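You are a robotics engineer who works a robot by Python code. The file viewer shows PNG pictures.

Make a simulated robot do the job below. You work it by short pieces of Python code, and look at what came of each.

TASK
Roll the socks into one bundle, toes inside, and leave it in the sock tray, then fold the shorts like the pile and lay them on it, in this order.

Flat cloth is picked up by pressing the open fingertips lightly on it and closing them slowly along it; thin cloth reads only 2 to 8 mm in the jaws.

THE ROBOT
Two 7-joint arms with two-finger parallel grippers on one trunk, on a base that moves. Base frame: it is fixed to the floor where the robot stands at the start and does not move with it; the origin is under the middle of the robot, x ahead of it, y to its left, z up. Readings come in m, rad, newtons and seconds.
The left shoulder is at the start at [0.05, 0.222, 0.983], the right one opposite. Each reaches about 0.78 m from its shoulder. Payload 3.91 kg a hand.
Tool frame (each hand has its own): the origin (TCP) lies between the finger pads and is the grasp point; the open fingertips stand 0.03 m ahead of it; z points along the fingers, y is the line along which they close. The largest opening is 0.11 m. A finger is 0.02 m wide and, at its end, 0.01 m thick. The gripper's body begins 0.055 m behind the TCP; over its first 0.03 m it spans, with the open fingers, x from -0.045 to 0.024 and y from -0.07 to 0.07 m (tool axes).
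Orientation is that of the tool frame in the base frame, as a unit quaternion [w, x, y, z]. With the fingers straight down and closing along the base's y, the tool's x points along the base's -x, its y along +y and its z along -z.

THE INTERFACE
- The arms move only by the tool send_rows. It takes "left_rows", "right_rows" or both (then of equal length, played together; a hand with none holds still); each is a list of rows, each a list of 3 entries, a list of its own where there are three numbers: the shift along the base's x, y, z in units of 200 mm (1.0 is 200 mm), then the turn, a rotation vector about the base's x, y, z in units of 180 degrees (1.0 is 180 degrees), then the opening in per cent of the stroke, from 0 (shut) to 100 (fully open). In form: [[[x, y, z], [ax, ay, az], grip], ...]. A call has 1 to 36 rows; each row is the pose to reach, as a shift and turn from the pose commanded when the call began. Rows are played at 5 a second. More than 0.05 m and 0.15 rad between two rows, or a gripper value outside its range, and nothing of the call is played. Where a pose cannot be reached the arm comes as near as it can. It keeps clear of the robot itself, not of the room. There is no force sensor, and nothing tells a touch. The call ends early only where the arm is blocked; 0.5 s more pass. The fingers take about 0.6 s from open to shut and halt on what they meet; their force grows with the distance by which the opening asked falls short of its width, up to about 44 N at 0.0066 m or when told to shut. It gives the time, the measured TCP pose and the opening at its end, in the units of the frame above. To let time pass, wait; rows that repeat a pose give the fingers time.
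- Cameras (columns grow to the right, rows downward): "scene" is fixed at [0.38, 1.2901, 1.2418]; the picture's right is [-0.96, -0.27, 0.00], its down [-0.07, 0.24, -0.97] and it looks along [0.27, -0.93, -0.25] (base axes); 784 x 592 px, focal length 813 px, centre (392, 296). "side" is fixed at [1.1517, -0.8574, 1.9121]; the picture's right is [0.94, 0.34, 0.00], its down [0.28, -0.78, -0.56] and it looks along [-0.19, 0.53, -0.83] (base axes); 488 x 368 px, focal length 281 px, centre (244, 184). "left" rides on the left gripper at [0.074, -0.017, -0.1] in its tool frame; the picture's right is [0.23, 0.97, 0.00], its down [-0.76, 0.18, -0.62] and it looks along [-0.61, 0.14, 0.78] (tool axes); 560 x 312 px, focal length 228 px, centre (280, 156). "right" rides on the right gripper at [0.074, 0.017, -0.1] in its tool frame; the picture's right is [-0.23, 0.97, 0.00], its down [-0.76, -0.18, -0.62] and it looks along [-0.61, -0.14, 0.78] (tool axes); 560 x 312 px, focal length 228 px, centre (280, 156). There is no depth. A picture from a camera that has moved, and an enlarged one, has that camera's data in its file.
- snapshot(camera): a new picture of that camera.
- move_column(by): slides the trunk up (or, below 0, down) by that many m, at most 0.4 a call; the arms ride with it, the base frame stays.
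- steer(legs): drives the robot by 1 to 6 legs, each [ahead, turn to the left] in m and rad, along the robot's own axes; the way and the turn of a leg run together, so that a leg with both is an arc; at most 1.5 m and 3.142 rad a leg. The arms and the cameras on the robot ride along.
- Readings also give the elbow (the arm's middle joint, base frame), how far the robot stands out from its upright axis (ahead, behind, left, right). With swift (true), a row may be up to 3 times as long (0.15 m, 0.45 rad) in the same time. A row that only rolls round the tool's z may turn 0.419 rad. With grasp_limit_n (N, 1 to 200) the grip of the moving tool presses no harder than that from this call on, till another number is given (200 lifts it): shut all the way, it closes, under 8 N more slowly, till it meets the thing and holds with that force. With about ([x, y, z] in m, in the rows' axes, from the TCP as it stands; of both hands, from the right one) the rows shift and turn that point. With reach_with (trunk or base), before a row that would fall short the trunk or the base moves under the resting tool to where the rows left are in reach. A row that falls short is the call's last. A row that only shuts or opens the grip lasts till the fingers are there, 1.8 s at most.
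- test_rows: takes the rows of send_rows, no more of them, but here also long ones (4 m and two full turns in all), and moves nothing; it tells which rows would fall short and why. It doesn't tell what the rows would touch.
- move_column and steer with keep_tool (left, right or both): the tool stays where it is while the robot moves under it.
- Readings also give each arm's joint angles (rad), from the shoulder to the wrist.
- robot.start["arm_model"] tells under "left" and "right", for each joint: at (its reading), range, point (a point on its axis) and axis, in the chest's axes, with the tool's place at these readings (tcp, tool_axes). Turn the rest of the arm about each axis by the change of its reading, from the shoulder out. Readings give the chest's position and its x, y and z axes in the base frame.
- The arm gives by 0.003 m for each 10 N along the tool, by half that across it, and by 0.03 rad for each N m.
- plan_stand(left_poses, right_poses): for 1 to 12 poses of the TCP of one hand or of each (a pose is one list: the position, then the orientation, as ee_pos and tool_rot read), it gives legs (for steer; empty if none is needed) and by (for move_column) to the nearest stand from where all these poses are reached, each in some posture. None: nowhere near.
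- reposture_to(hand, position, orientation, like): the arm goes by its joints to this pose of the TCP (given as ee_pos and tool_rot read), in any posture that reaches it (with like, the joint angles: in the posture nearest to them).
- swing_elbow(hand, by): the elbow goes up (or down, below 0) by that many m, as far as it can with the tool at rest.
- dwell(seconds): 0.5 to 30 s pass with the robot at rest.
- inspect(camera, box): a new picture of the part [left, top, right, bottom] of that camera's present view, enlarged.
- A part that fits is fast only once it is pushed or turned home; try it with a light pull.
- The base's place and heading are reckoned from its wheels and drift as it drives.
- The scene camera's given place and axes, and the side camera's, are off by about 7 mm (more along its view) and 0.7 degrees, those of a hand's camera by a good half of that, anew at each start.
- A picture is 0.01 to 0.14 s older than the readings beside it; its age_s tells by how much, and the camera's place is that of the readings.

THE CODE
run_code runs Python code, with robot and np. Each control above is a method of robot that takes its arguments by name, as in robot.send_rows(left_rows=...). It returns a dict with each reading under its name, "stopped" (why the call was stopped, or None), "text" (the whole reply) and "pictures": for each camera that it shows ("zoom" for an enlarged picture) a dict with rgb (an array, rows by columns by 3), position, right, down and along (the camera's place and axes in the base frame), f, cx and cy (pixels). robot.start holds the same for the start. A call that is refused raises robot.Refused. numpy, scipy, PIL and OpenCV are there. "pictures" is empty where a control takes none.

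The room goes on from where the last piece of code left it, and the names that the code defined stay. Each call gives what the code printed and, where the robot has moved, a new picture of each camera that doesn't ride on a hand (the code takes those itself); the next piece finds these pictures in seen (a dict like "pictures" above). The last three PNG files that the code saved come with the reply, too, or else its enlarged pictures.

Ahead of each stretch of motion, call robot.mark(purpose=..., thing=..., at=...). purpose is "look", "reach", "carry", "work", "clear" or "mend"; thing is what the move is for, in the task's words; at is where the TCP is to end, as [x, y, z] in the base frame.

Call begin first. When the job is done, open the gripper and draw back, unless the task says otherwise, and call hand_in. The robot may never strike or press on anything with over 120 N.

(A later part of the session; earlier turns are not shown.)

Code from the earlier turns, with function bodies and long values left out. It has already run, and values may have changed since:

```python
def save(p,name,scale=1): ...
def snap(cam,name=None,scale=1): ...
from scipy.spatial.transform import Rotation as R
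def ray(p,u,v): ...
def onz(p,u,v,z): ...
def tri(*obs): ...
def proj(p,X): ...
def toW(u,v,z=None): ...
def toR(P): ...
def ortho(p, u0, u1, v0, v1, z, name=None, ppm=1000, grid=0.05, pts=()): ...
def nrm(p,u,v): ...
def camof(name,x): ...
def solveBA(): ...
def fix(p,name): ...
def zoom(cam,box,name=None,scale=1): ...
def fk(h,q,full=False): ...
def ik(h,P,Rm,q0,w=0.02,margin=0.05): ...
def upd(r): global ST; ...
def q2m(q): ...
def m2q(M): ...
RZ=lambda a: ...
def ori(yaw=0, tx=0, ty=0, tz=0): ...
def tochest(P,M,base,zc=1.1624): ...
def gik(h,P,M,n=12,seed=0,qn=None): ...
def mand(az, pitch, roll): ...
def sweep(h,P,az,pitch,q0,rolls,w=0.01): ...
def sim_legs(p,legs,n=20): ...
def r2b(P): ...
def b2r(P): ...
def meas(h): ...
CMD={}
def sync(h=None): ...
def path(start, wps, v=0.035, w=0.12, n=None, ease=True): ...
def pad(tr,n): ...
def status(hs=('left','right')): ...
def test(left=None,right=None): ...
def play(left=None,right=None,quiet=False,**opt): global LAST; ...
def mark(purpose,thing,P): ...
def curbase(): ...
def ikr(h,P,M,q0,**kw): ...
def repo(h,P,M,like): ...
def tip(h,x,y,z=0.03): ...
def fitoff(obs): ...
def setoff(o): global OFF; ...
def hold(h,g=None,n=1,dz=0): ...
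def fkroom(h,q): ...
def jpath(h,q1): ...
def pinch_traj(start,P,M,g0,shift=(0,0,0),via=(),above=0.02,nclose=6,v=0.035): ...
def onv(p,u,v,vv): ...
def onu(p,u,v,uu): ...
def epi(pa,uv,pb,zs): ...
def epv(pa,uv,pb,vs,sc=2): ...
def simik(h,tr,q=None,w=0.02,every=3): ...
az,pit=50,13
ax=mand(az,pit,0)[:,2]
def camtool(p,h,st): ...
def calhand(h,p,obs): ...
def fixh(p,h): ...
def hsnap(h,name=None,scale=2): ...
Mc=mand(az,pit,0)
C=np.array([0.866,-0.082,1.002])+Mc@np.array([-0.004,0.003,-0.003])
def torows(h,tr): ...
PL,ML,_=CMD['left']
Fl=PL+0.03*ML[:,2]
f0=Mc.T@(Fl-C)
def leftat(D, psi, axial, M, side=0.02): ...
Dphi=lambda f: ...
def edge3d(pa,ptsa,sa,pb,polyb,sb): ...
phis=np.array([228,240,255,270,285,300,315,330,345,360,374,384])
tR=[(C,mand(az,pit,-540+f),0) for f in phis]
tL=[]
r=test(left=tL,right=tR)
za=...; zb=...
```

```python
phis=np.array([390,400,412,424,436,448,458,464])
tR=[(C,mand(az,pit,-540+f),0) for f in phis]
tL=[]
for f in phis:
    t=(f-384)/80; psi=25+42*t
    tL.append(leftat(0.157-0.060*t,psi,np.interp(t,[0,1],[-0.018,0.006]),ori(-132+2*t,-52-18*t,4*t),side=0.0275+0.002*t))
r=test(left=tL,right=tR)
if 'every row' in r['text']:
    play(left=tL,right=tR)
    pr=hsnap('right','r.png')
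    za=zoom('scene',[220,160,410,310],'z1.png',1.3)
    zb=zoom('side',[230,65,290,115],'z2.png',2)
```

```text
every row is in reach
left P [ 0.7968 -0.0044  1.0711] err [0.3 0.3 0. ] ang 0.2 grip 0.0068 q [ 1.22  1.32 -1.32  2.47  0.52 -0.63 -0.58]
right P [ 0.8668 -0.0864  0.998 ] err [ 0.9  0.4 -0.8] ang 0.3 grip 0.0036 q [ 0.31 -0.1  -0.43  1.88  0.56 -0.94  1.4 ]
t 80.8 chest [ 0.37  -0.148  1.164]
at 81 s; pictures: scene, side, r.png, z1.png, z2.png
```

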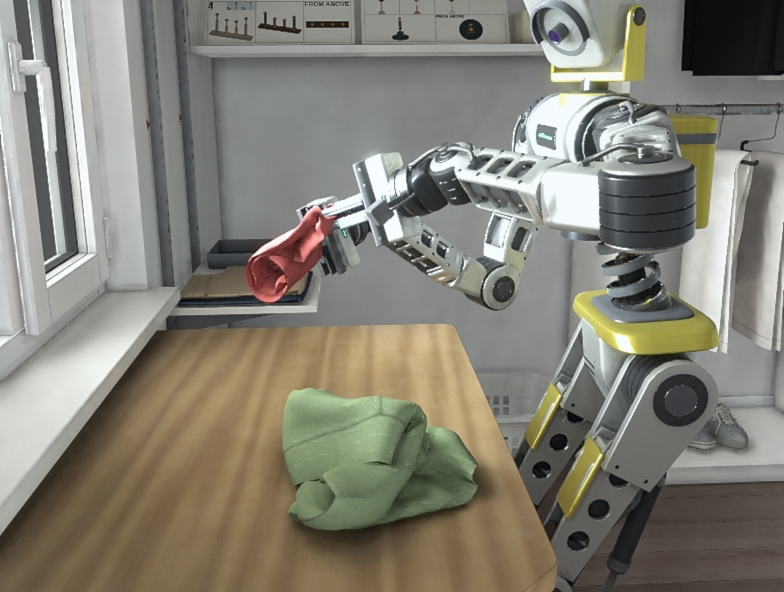

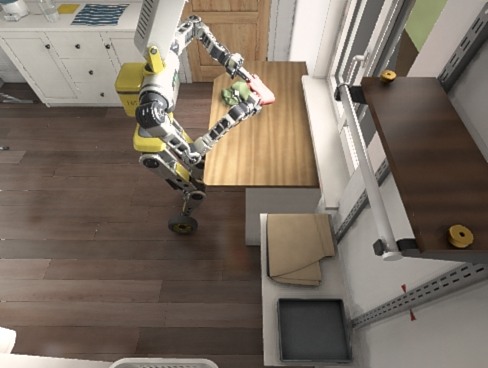

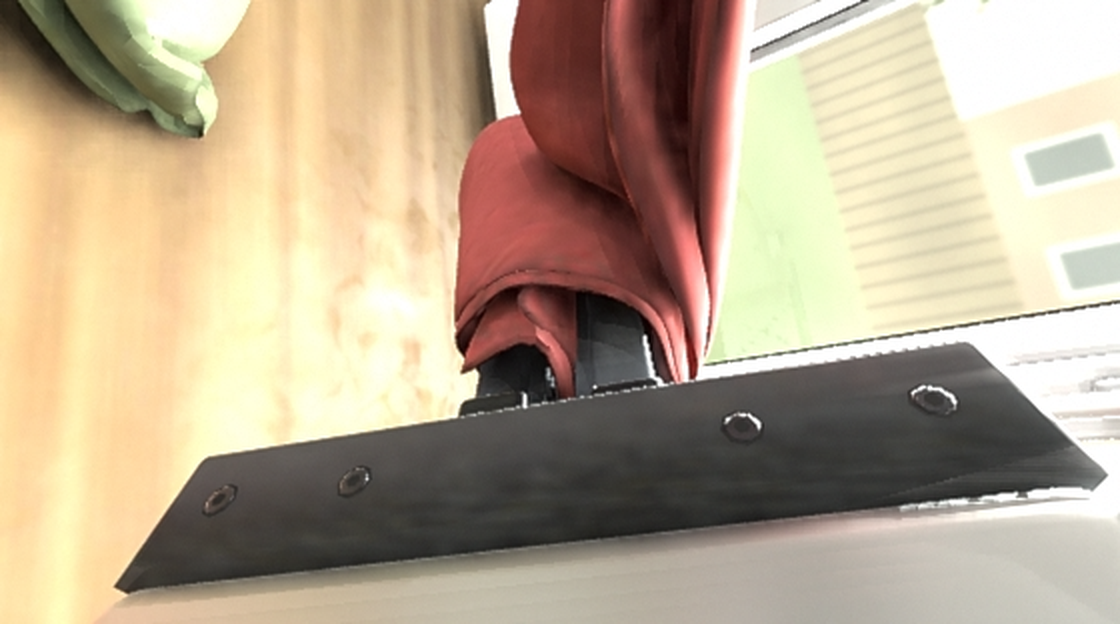

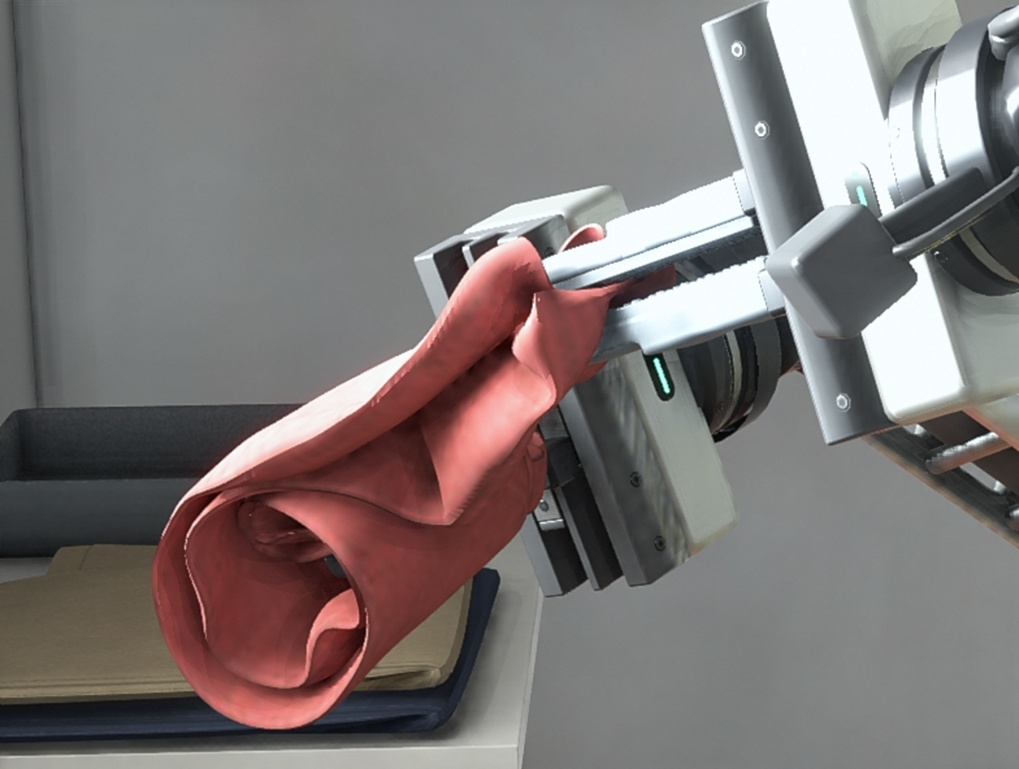

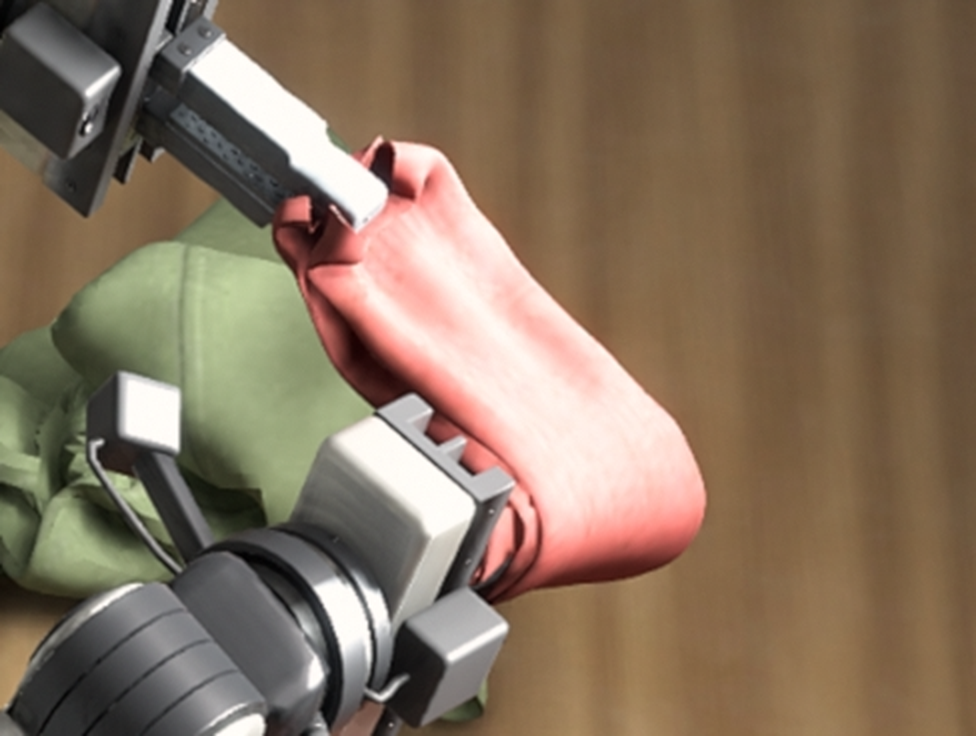

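```python
PL,ML,_=CMD['left']
Pe=PL-0.03*ML[:,2]+np.array([0.02,0.02,0.045])
mark('clear','sock cuffs',Pe)
tL=[(PL+[0,0,-0.003],ML,0.02),(PL+[0,0,-0.006],ML,0.04)]
tL+=path(tL[-1],[(PL-0.028*ML[:,2]+[0.003,0.003,0.0],ML,0.06),(Pe,ori(-130,-45,4),0.08)])
r=test(left=tL)
if 'every row' in r['text']:
    play(left=tL)
    pr=hsnap('right','r.png')
    za=zoom('scene',[220,160,410,310],'z1.png',1.3)
    zb=zoom('side',[230,65,290,115],'z2.png',2)
```

```text
left hand would fall short: row 4 (row 4: joint 4 at its end (1 is at the shoulder); short by 0.008 m and 0.0 rad; another posture of the arm reaches the last pose; with reach_with the robot looks for a place from which the rows are in reach)
at 81 s; pictures: scene, side
```

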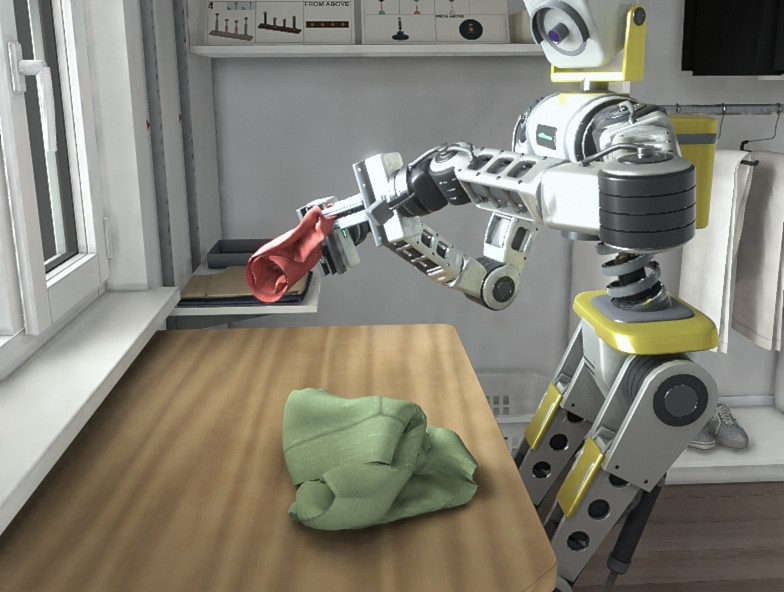

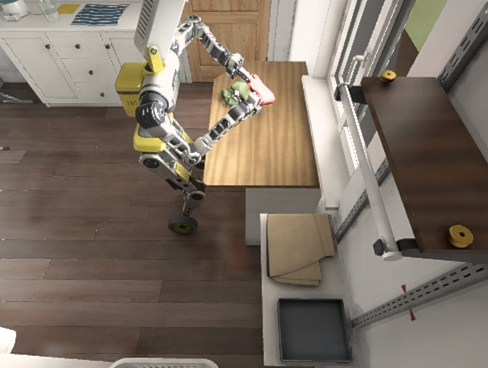

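```python
PL,ML,_=CMD['left']
Pe=PL+np.array([0.012,0.012,0.04])
C2=C+0.035*Mc[:,1]+[0,0,-0.025]
mark('clear','sock cuffs',Pe)
tL=[(PL,ML,0.02),(PL,ML,0.04)]
tL+=path(tL[-1],[(PL+[0.002,0.002,0.004],ori(-130,-60,4),0.06),(Pe,ori(-130,-40,4),0.08)],n=7)
tR=[CMD['right']]*2+path(CMD['right'],[(C2,mand(az,pit,-540+480),0)],n=7)
r=test(left=tL,right=tR)
if 'every row' in r['text']:
    play(left=tL,right=tR)
    pr=hsnap('right','r.png')
    za=zoom('scene',[200,180,390,330],'z1.png',1.3)
    zb=zoom('side',[240,70,300,120],'z2.png',2)
```

```text
every row is in reach
left P [0.808  0.008  1.1121] err [-0.5  0.7  1. ] ang 0.3 grip 0.0798 q [ 1.66  1.09 -1.31  2.21  1.43 -1.23 -1.05]
right P [ 0.8936 -0.1098  0.9735] err [ 0.9 -0.5 -0.3] ang 0.3 grip 0.0036 q [ 0.31 -0.12 -0.31  1.77  0.68 -0.93  1.48]
t 83.5 chest [ 0.37  -0.148  1.163]
at 84 s; pictures: scene, side, r.png, z1.png, z2.png
```

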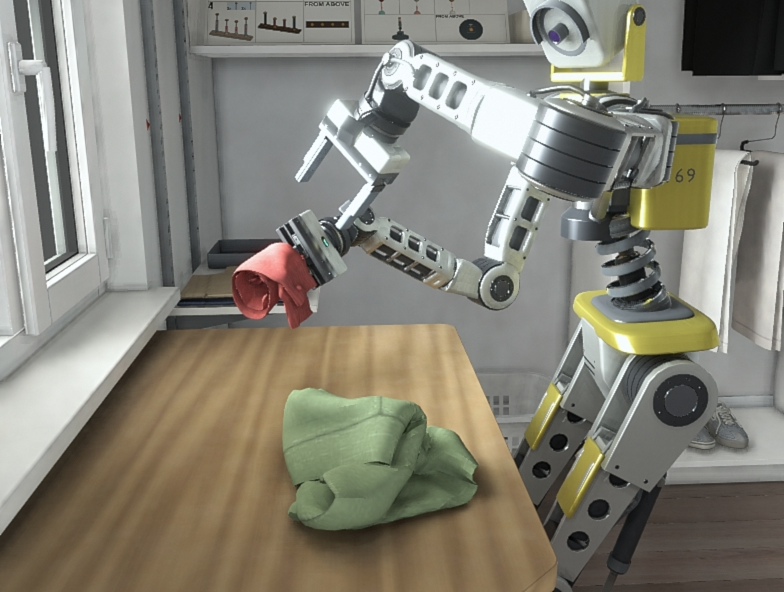

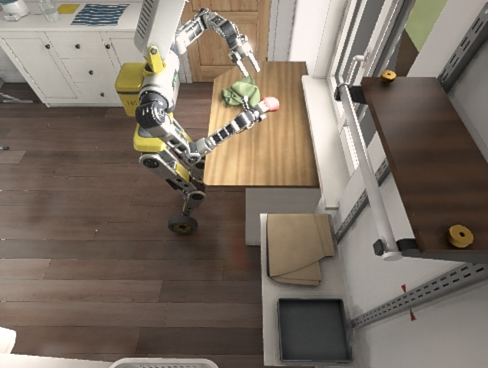

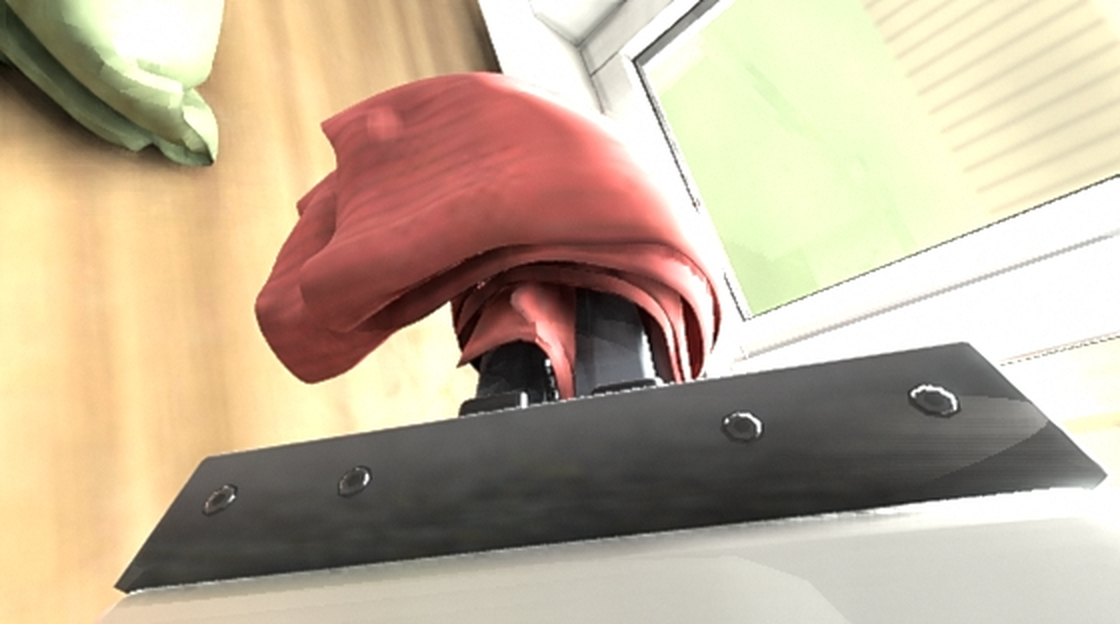

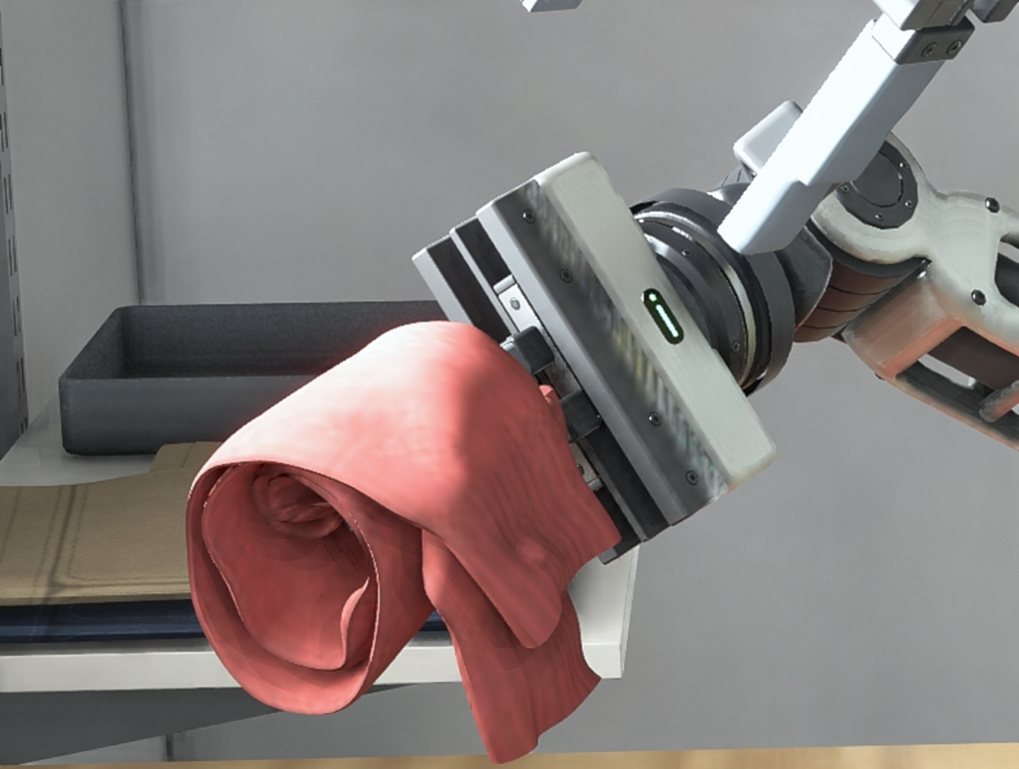

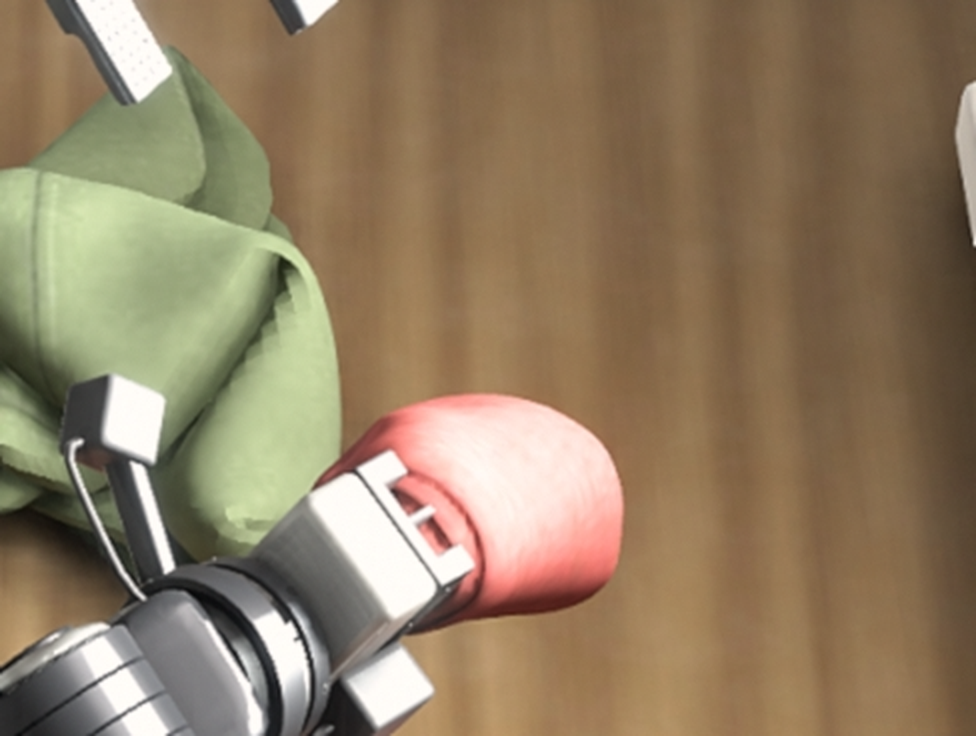

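```python
Mr=mand(az,pit,-540+462)
G=C2+Mc@np.array([0.010,-0.003,0.032])
ML=np.stack([Mc[:,2],np.cross(-Mc[:,0],Mc[:,2]),-Mc[:,0]],1)   # x along the roll, z down across it
print(G,ML.round(2), (R.from_matrix(ML@ori(-130,0,-13).T).magnitude()))
tL=path(CMD['left'],[(G+Mc@np.array([0.095,-0.035,0.0]),ori(-130,-15,-6),0.11),(G+Mc@np.array([0.045,-0.008,0.0]),ML,0.11),(G,ML,0.105)],v=0.025)
n=len(tL)
tR=[(C2,mand(az,pit,-540+480-18*(i+1)/n),float(np.interp(i,[0,2,5,n-3],[0.004,0.016,0.016,0.009]))) for i in range(n)]
r=test(left=tL,right=tR)
if 'every row' in r['text']:
    mark('reach','sock roll',G)
    play(left=tL,right=tR)
    pr=hsnap('right','r.png');pl=hsnap('left','l.png')
    za=zoom('scene',[180,170,390,335],'z1.png',1.3)
```

```text
[ 0.91184221 -0.08181772  0.97632264] [[ 0.63  0.77 -0.14]
 [ 0.75 -0.64 -0.17]
 [-0.22  0.   -0.97]] 1.3490069425737444e-16
every row is in reach
left P [ 0.912  -0.0809  0.9761] err [ 0.1  0.9 -0.2] ang 0.3 grip 0.1059 q [ 1.55  0.28 -1.53  1.02  1.77 -1.58 -1.52]
right P [ 0.8937 -0.11    0.9736] err [ 1.1 -0.6 -0.2] ang 0.2 grip 0.0086 q [ 0.35 -0.03 -0.4   1.77  0.7  -0.87  1.28]
t 89.2 chest [ 0.372 -0.149  1.159]
at 90 s; pictures: scene, side, r.png, l.png, z1.png
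```

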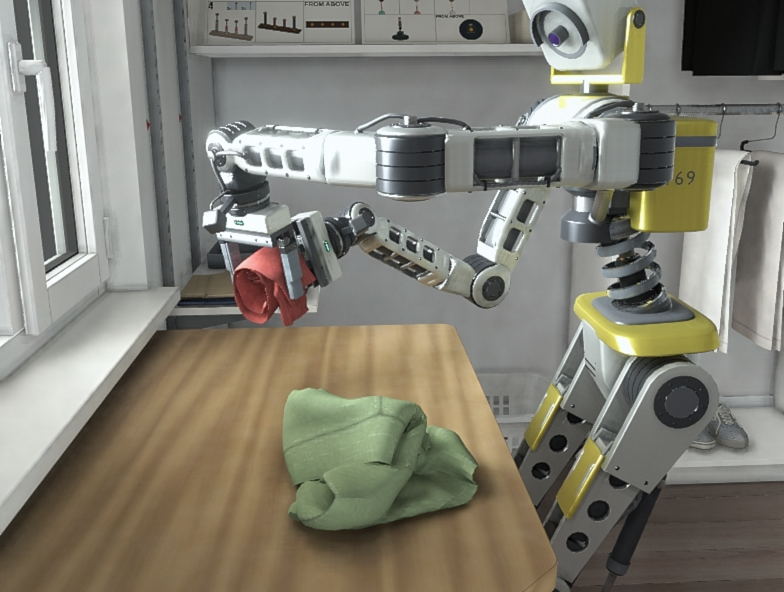

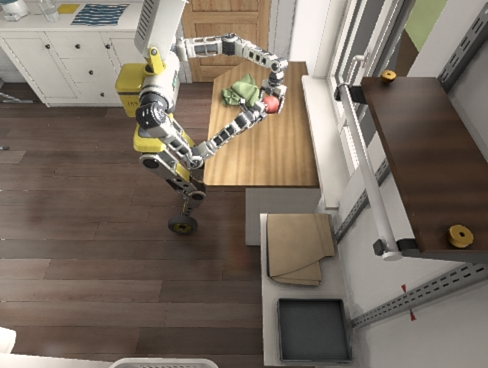

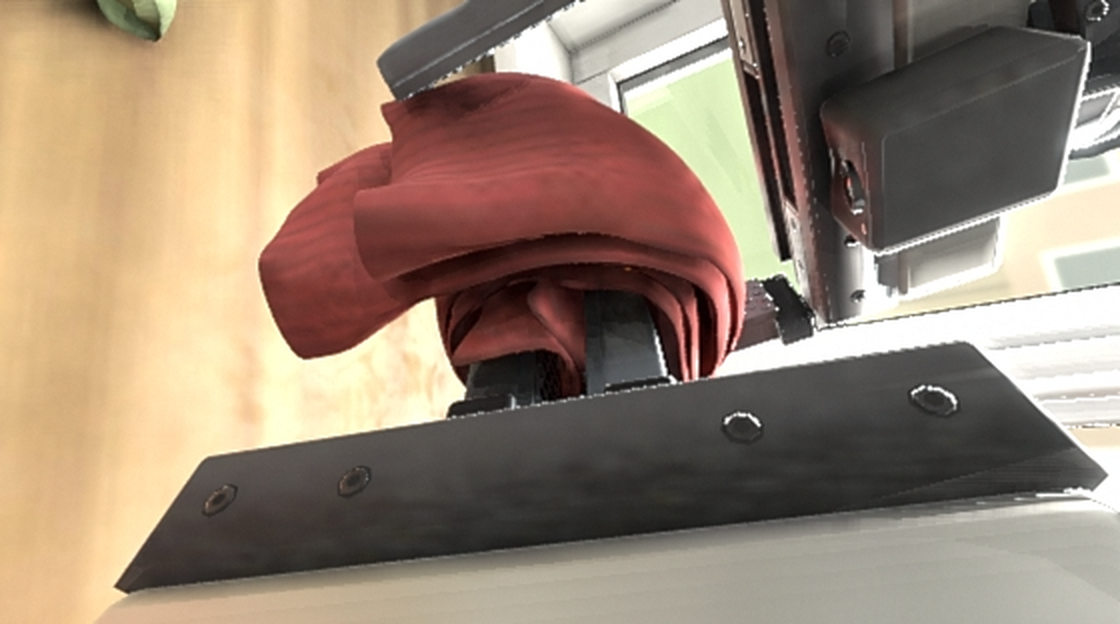

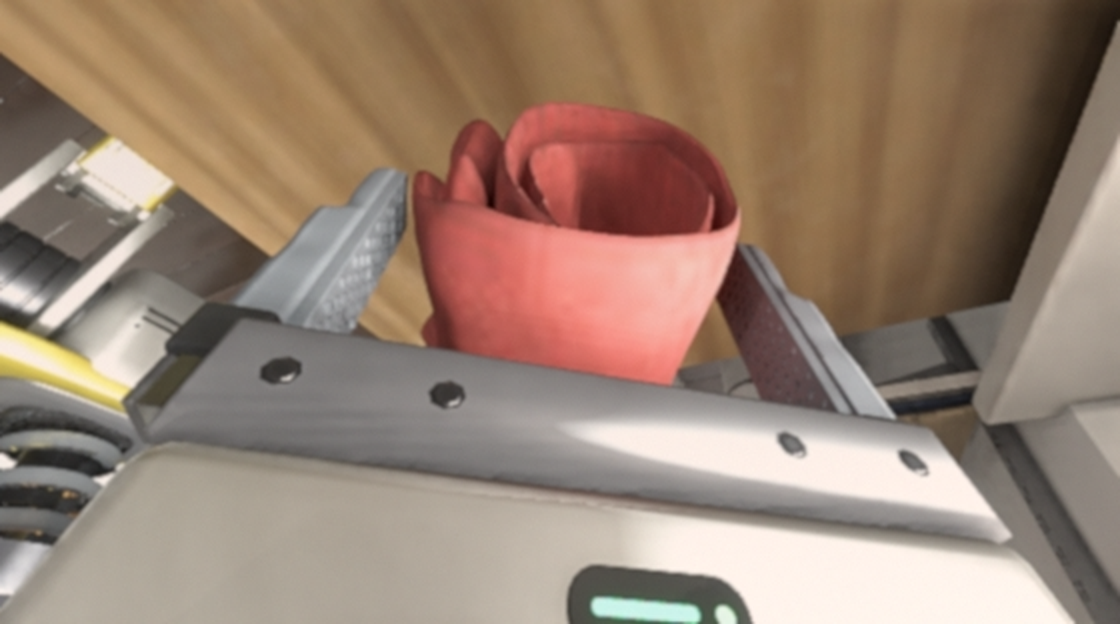

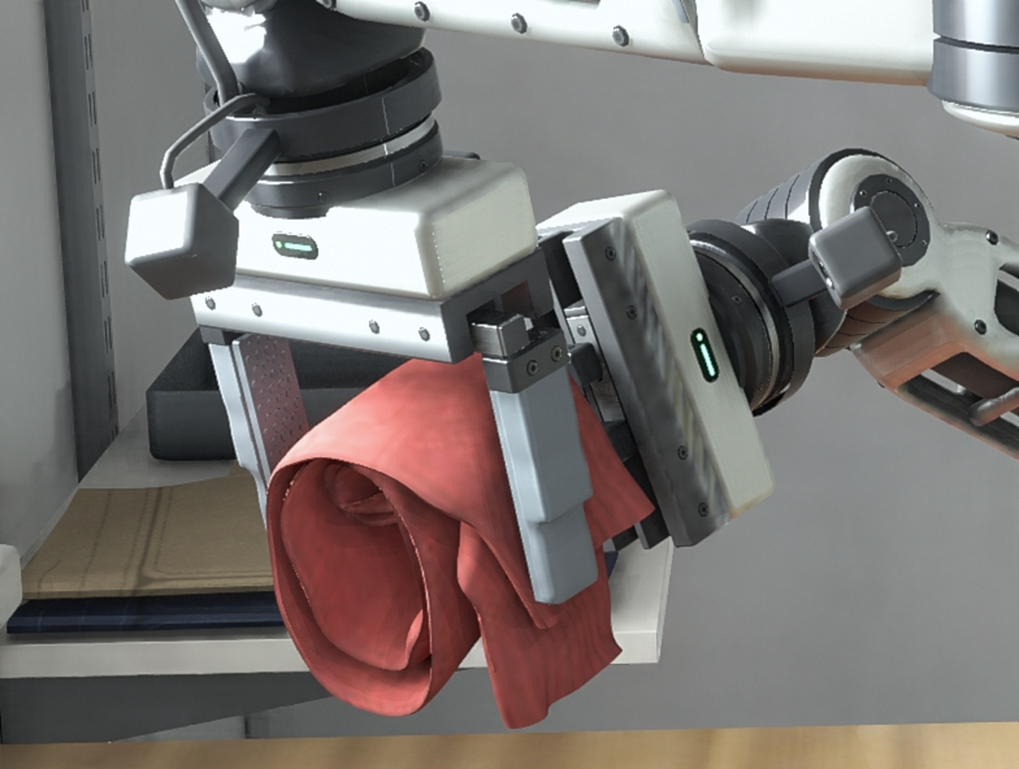

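```python
G=C2+Mc@np.array([0.001,0.0,0.032])
mark('reach','sock roll',G)
play(left=[(G,ML,g) for g in (0.09,0.075,0.06,0.047,0.036)],grasp_limit_n=4)
za0=zoom('scene',[180,170,390,335],'z0.png',1.3)
PR,MR,gR=CMD['right']
mark('clear','sock roll',PR-0.11*ax)
play(right=[(PR-d_*ax,MR,gR) for d_ in (0.005,0.012,0.02)])
pr=hsnap('right','r.png')
za=zoom('scene',[180,170,390,335],'z1.png',1.3)
```

```text
left P [ 0.9122 -0.0838  0.9666] err [-0.6  1.5 -1. ] ang 0.2 grip 0.0437 q [ 1.54  0.27 -1.53  1.01  1.75 -1.57 -1.52]
t 94.4 chest [ 0.372 -0.149  1.159]
right P [ 0.8813 -0.1244  0.9773] err [ 1.1 -0.1 -1. ] ang 0.4 grip 0.0085 q [ 0.32  0.01 -0.38  1.85  0.71 -0.9   1.3 ]
t 95.6 chest [ 0.372 -0.149  1.159]
at 96 s; pictures: scene, side, z0.png, r.png, z1.png
```

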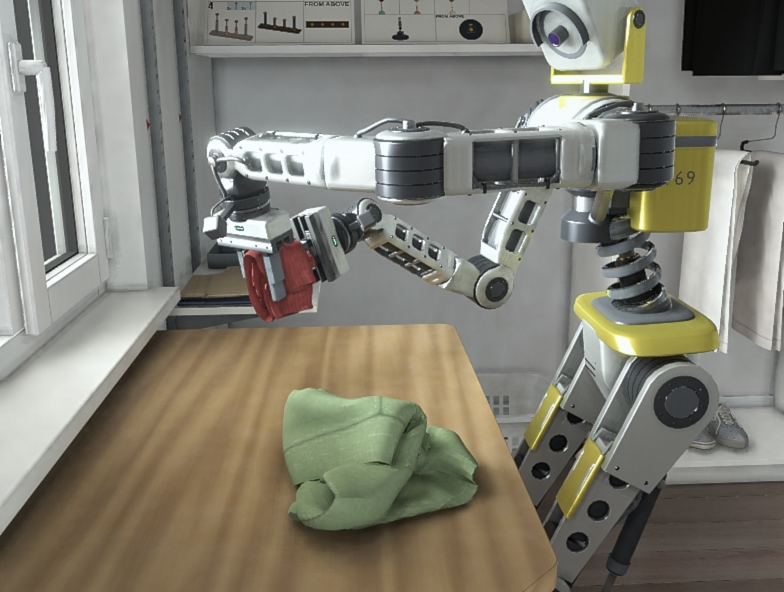

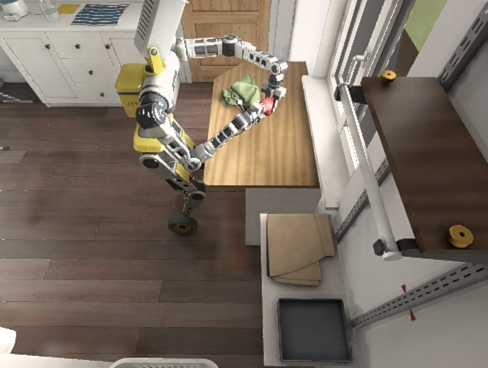

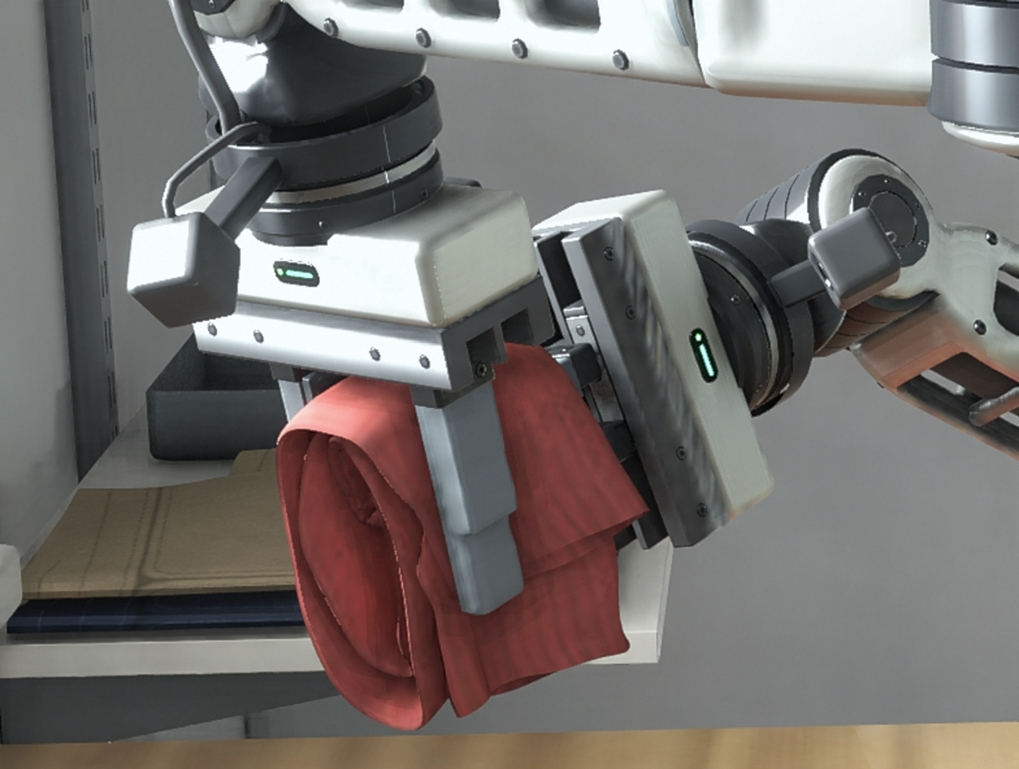

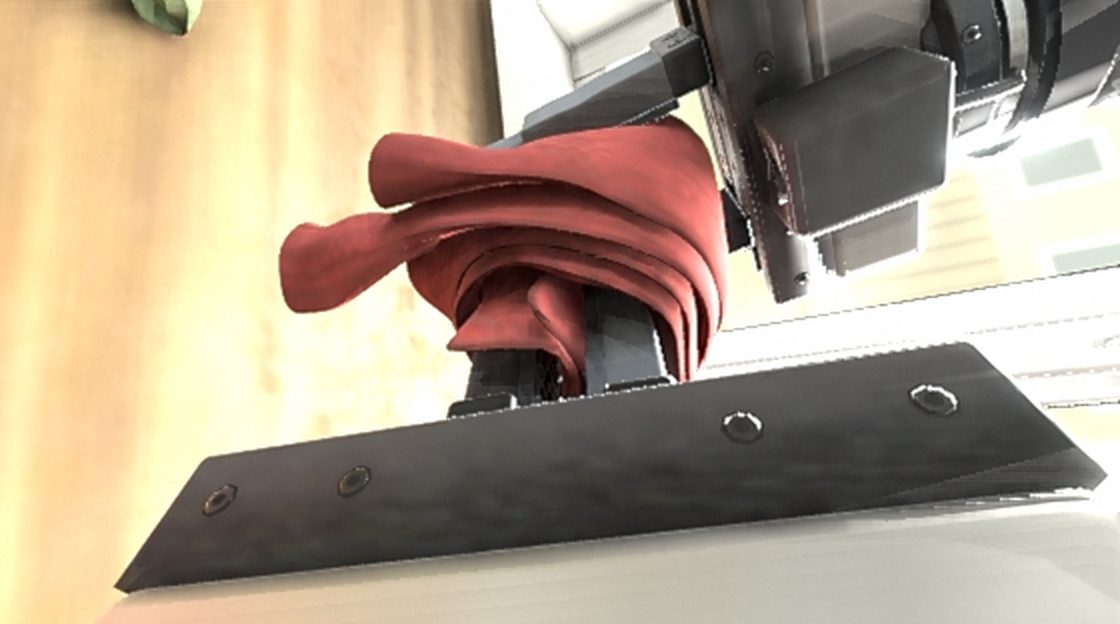

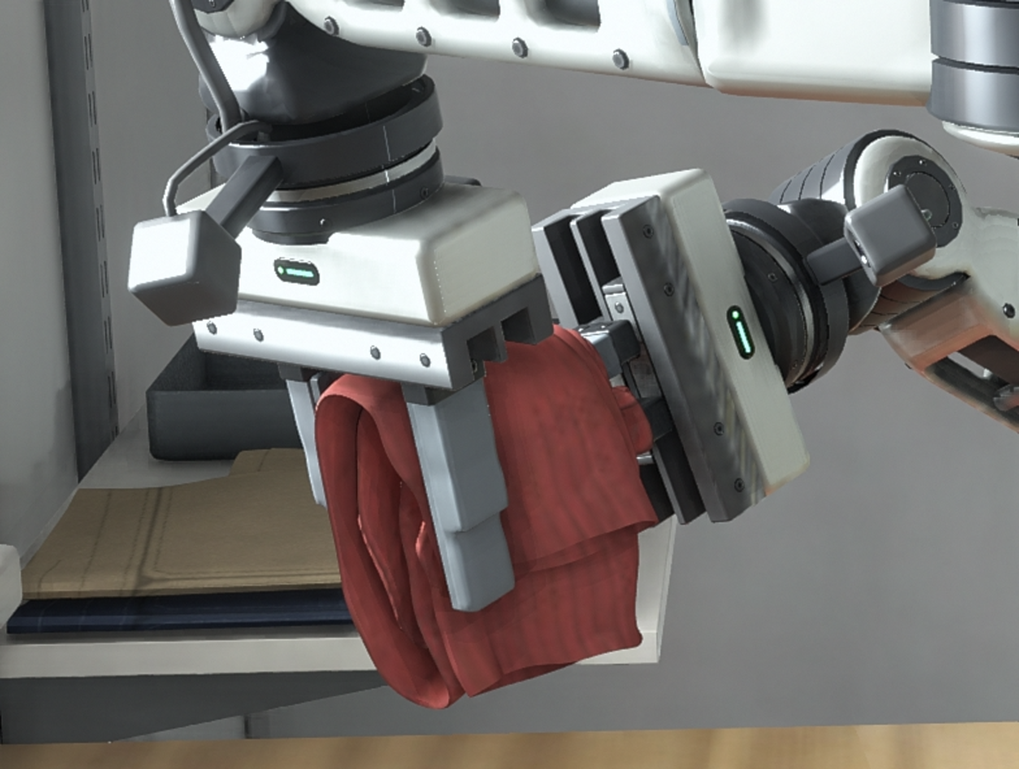

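```python
mark('mend','sock roll',G)
PR,MR,gR=CMD['right']
tL=[(G,ML,g) for g in (0.05,0.052,0.052,0.042,0.03,0.018,0.006,0.0)]
tR=[(PR+d_*ax,MR,gR) for d_ in (0.002,0.008,0.0125)]
play(left=tL,right=tR,grasp_limit_n=12)
za0=zoom('scene',[180,170,390,335],'z0.png',1.3)
PR,MR,gR=CMD['right']
mark('clear','sock roll',PR-0.10*ax)
play(right=[(PR-d_*ax,MR,gR) for d_ in (0.005,0.012,0.02)])
pr=hsnap('right','r.png')
za=zoom('scene',[180,170,390,335],'z1.png',1.3)
```

```text
left P [ 0.912  -0.0841  0.9668] err [-0.8  1.2 -0.8] ang 0.4 grip 0.0391 q [ 1.54  0.27 -1.53  1.01  1.75 -1.57 -1.52]
right P [ 0.8894 -0.1143  0.9764] err [1.4 0.7 0.9] ang 0.2 grip 0.0082 q [ 0.34 -0.01 -0.39  1.8   0.7  -0.88  1.29]
t 98.7 chest [ 0.372 -0.149  1.159]
right P [ 0.8748 -0.1296  0.9793] err [-0.6  0.3 -0.7] ang 0.1 grip 0.0085 q [ 0.3   0.02 -0.37  1.88  0.72 -0.91  1.3 ]
t 99.8 chest [ 0.372 -0.149  1.159]
at 100 s; pictures: scene, side, z0.png, r.png, z1.png
```

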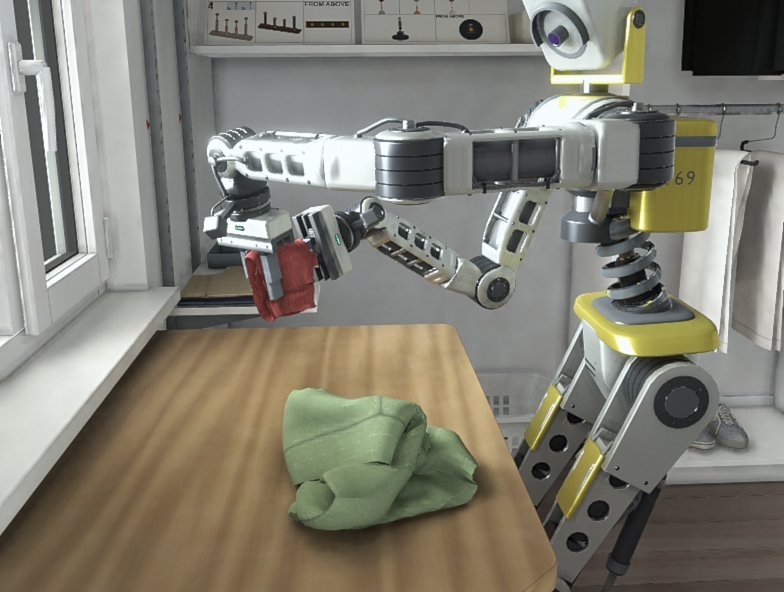

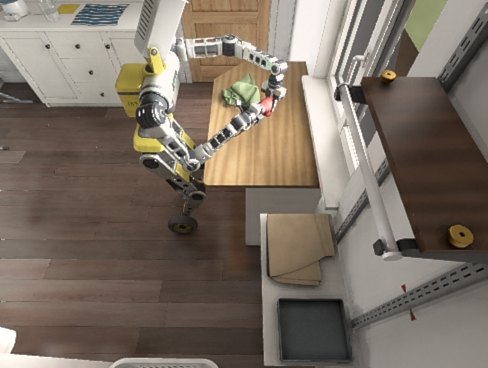

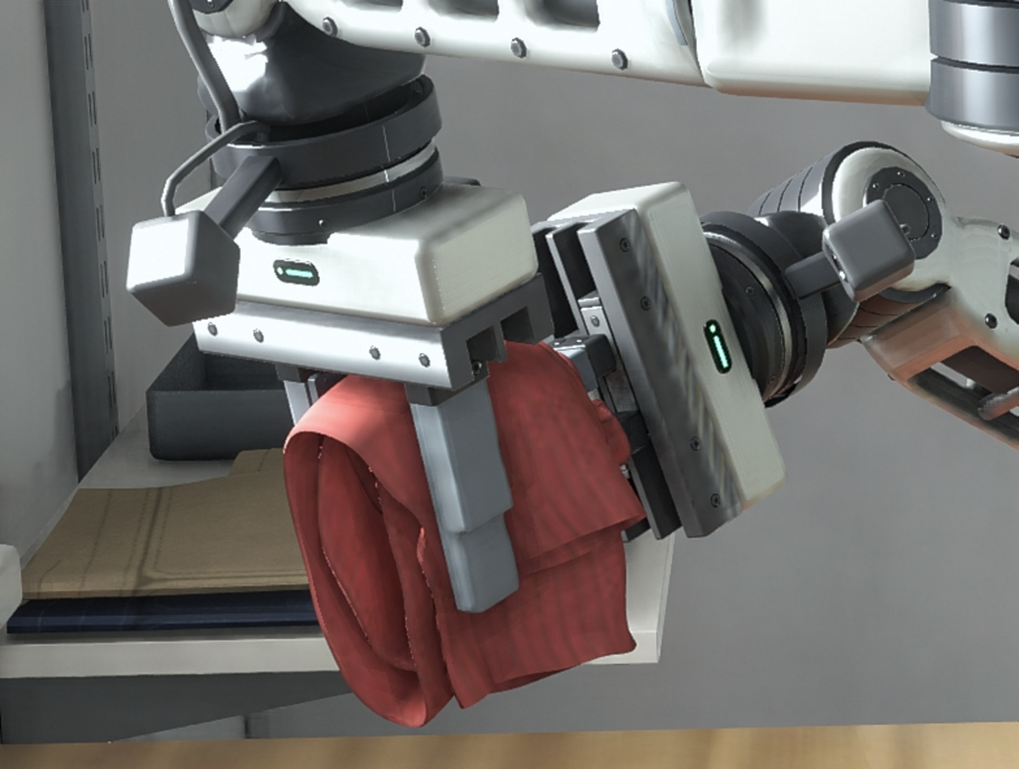

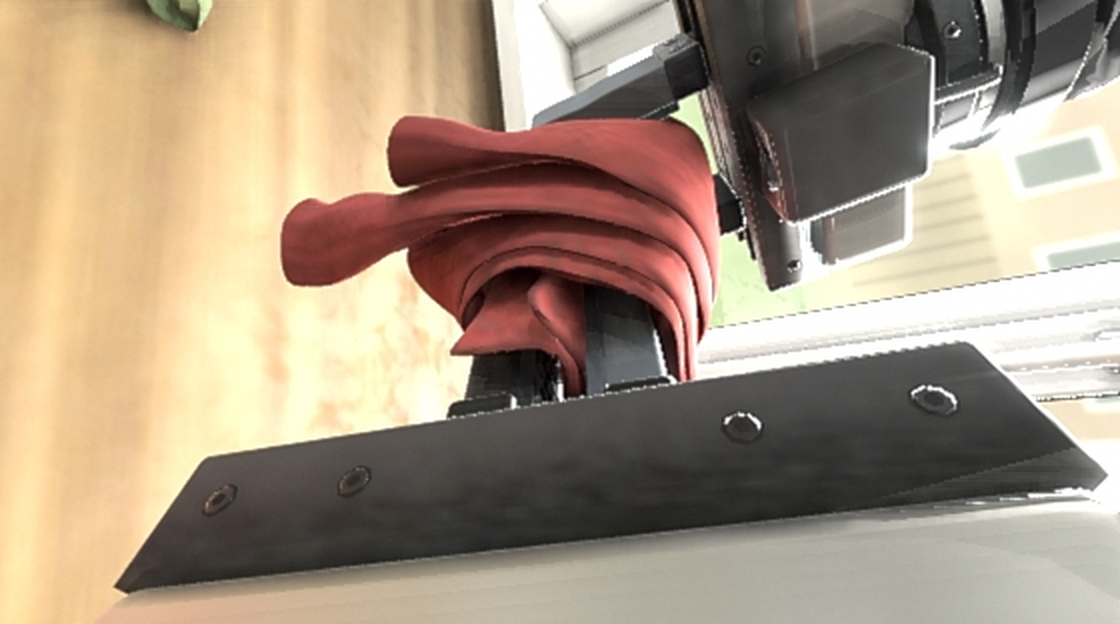

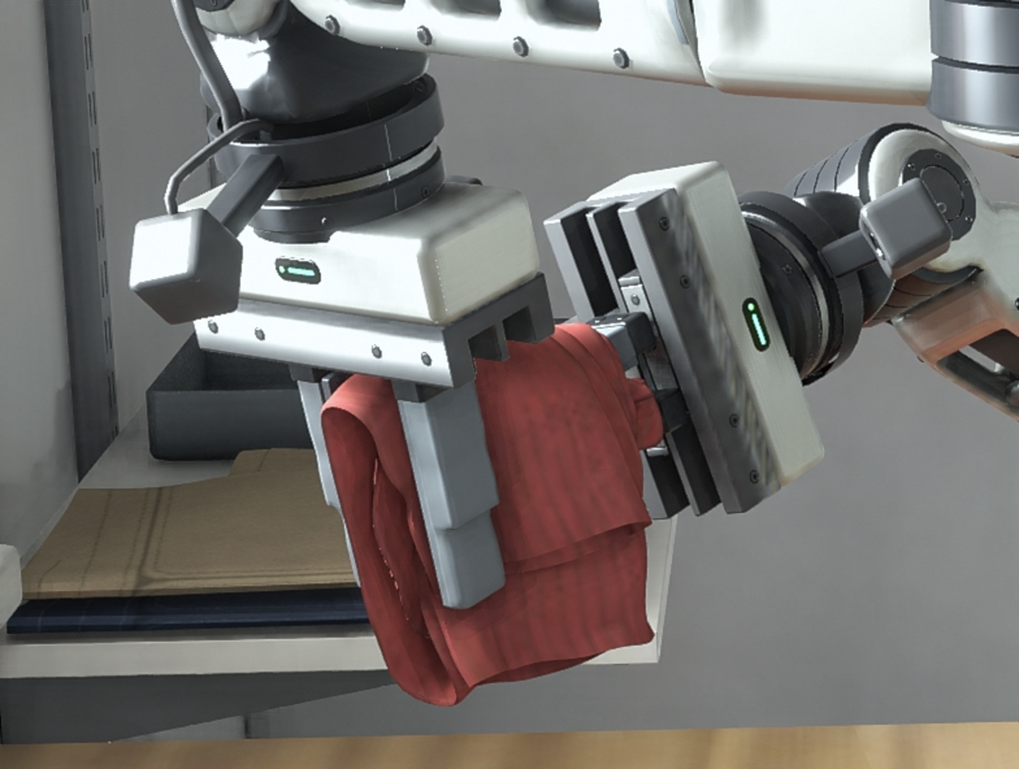

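```python
print(LAST['text'])
pl=hsnap('left','l.png')
zb=zoom('side',[240,70,300,120],'z2.png',2)
za=zoom('scene',[220,225,330,330],'z1.png',1.3)
```

```text
clock: 99.8
left_ee_pos: [0.8837, 0.2328, 0.9656]
left_tool_rot: [0.064, 0.814, 0.57, -0.092]
left_gripper_width: 0.0299
left_joint angles: [1.536, 0.272, -1.529, 1.018, 1.751, -1.569, -1.511]
left_elbow: [0.6255, 0.3644, 1.1467]
right_ee_pos: [0.8643, 0.1772, 0.9778]
right_tool_rot: [0.043, 0.216, 0.752, 0.621]
right_gripper_width: 0.0085
right_joint angles: [0.304, 0.021, -0.372, 1.88, 0.717, -0.913, 1.304]
right_elbow: [0.62, -0.1671, 0.8764]
right joints allow a turn about the tool's z of: [0.349, -6.283]
trunk travel left (down, up): [-0.404, 0.079]
robot x, y, heading: [0.3961, -0.0111, 0.335]
stands out: [0.62, 0.293, 0.347, 0.293]
chest position: [0.3981, -0.0131, 1.1573]
chest axes: [[0.9437, 0.3308, -0.0001], [-0.3308, 0.9437, 0.0], [0.0001, 0.0, 1.0]]
at 102 s; pictures: l.png, z2.png, z1.png
```

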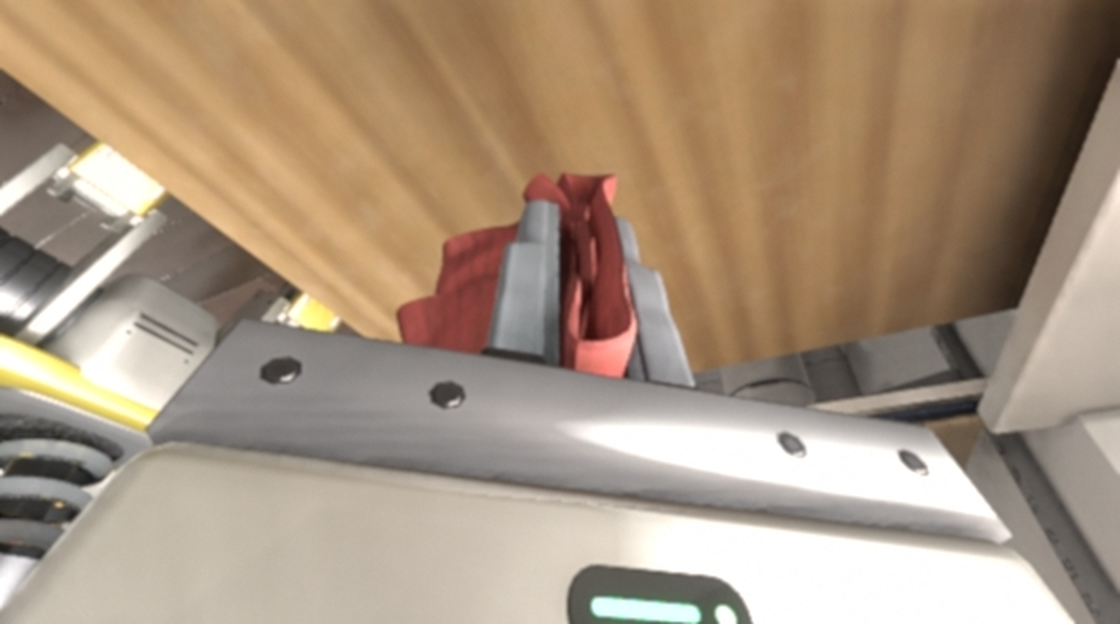

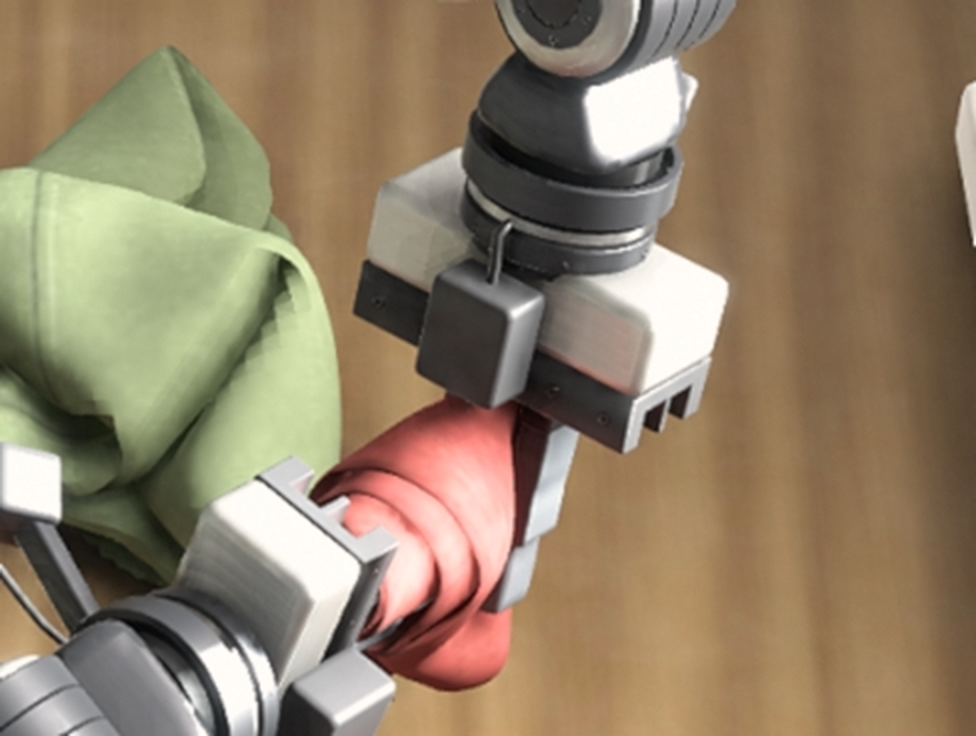

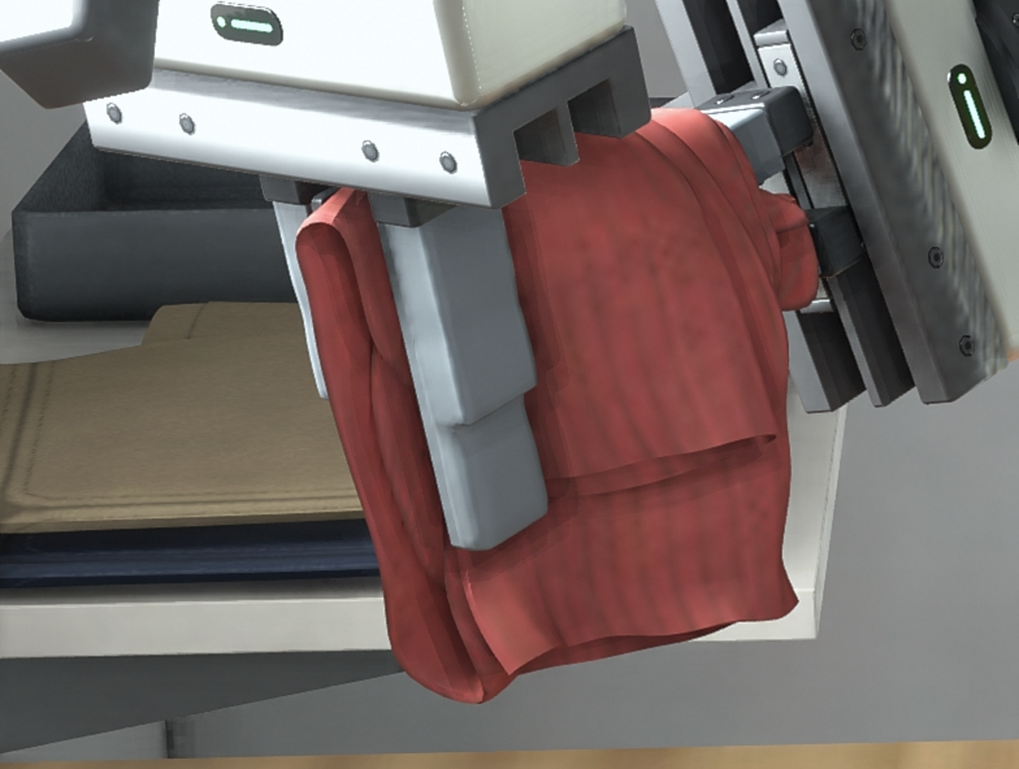

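```python
mark('mend','sock roll',G)
PR,MR,gR=CMD['right']
tR=[(PR,MR,0.002)]+[(PR+d_*ax,MR,0.002) for d_ in (0.005,0.010,0.013,0.016,0.020,0.0225)]
tL=[(G,ML,g) for g in (0.008,0.008,0.008,0.024,0.034,0.038,0.038)]
tL+=[(G,ML,g) for g in (0.025,0.012,0.004)]
play(left=tL,right=tR,grasp_limit_n=200)
pr=hsnap('right','r.png')
za=zoom('scene',[220,225,330,330],'z1.png',1.3)
zb=zoom('side',[240,70,300,120],'z2.png',2)
```

```text
left P [ 0.915  -0.0762  0.9659] err [ 2.1  9.1 -1.7] ang 0.9 grip 0.0111 q [ 1.53  0.27 -1.53  1.    1.74 -1.58 -1.52]
right P [ 0.8893 -0.1188  0.9757] err [-0.2 -5.7  0.8] ang 0.7 grip 0.0039 q [ 0.34 -0.01 -0.38  1.81  0.7  -0.88  1.29]
t 105.0 chest [ 0.372 -0.149  1.159]
at 106 s; pictures: scene, side, r.png, z1.png, z2.png
```

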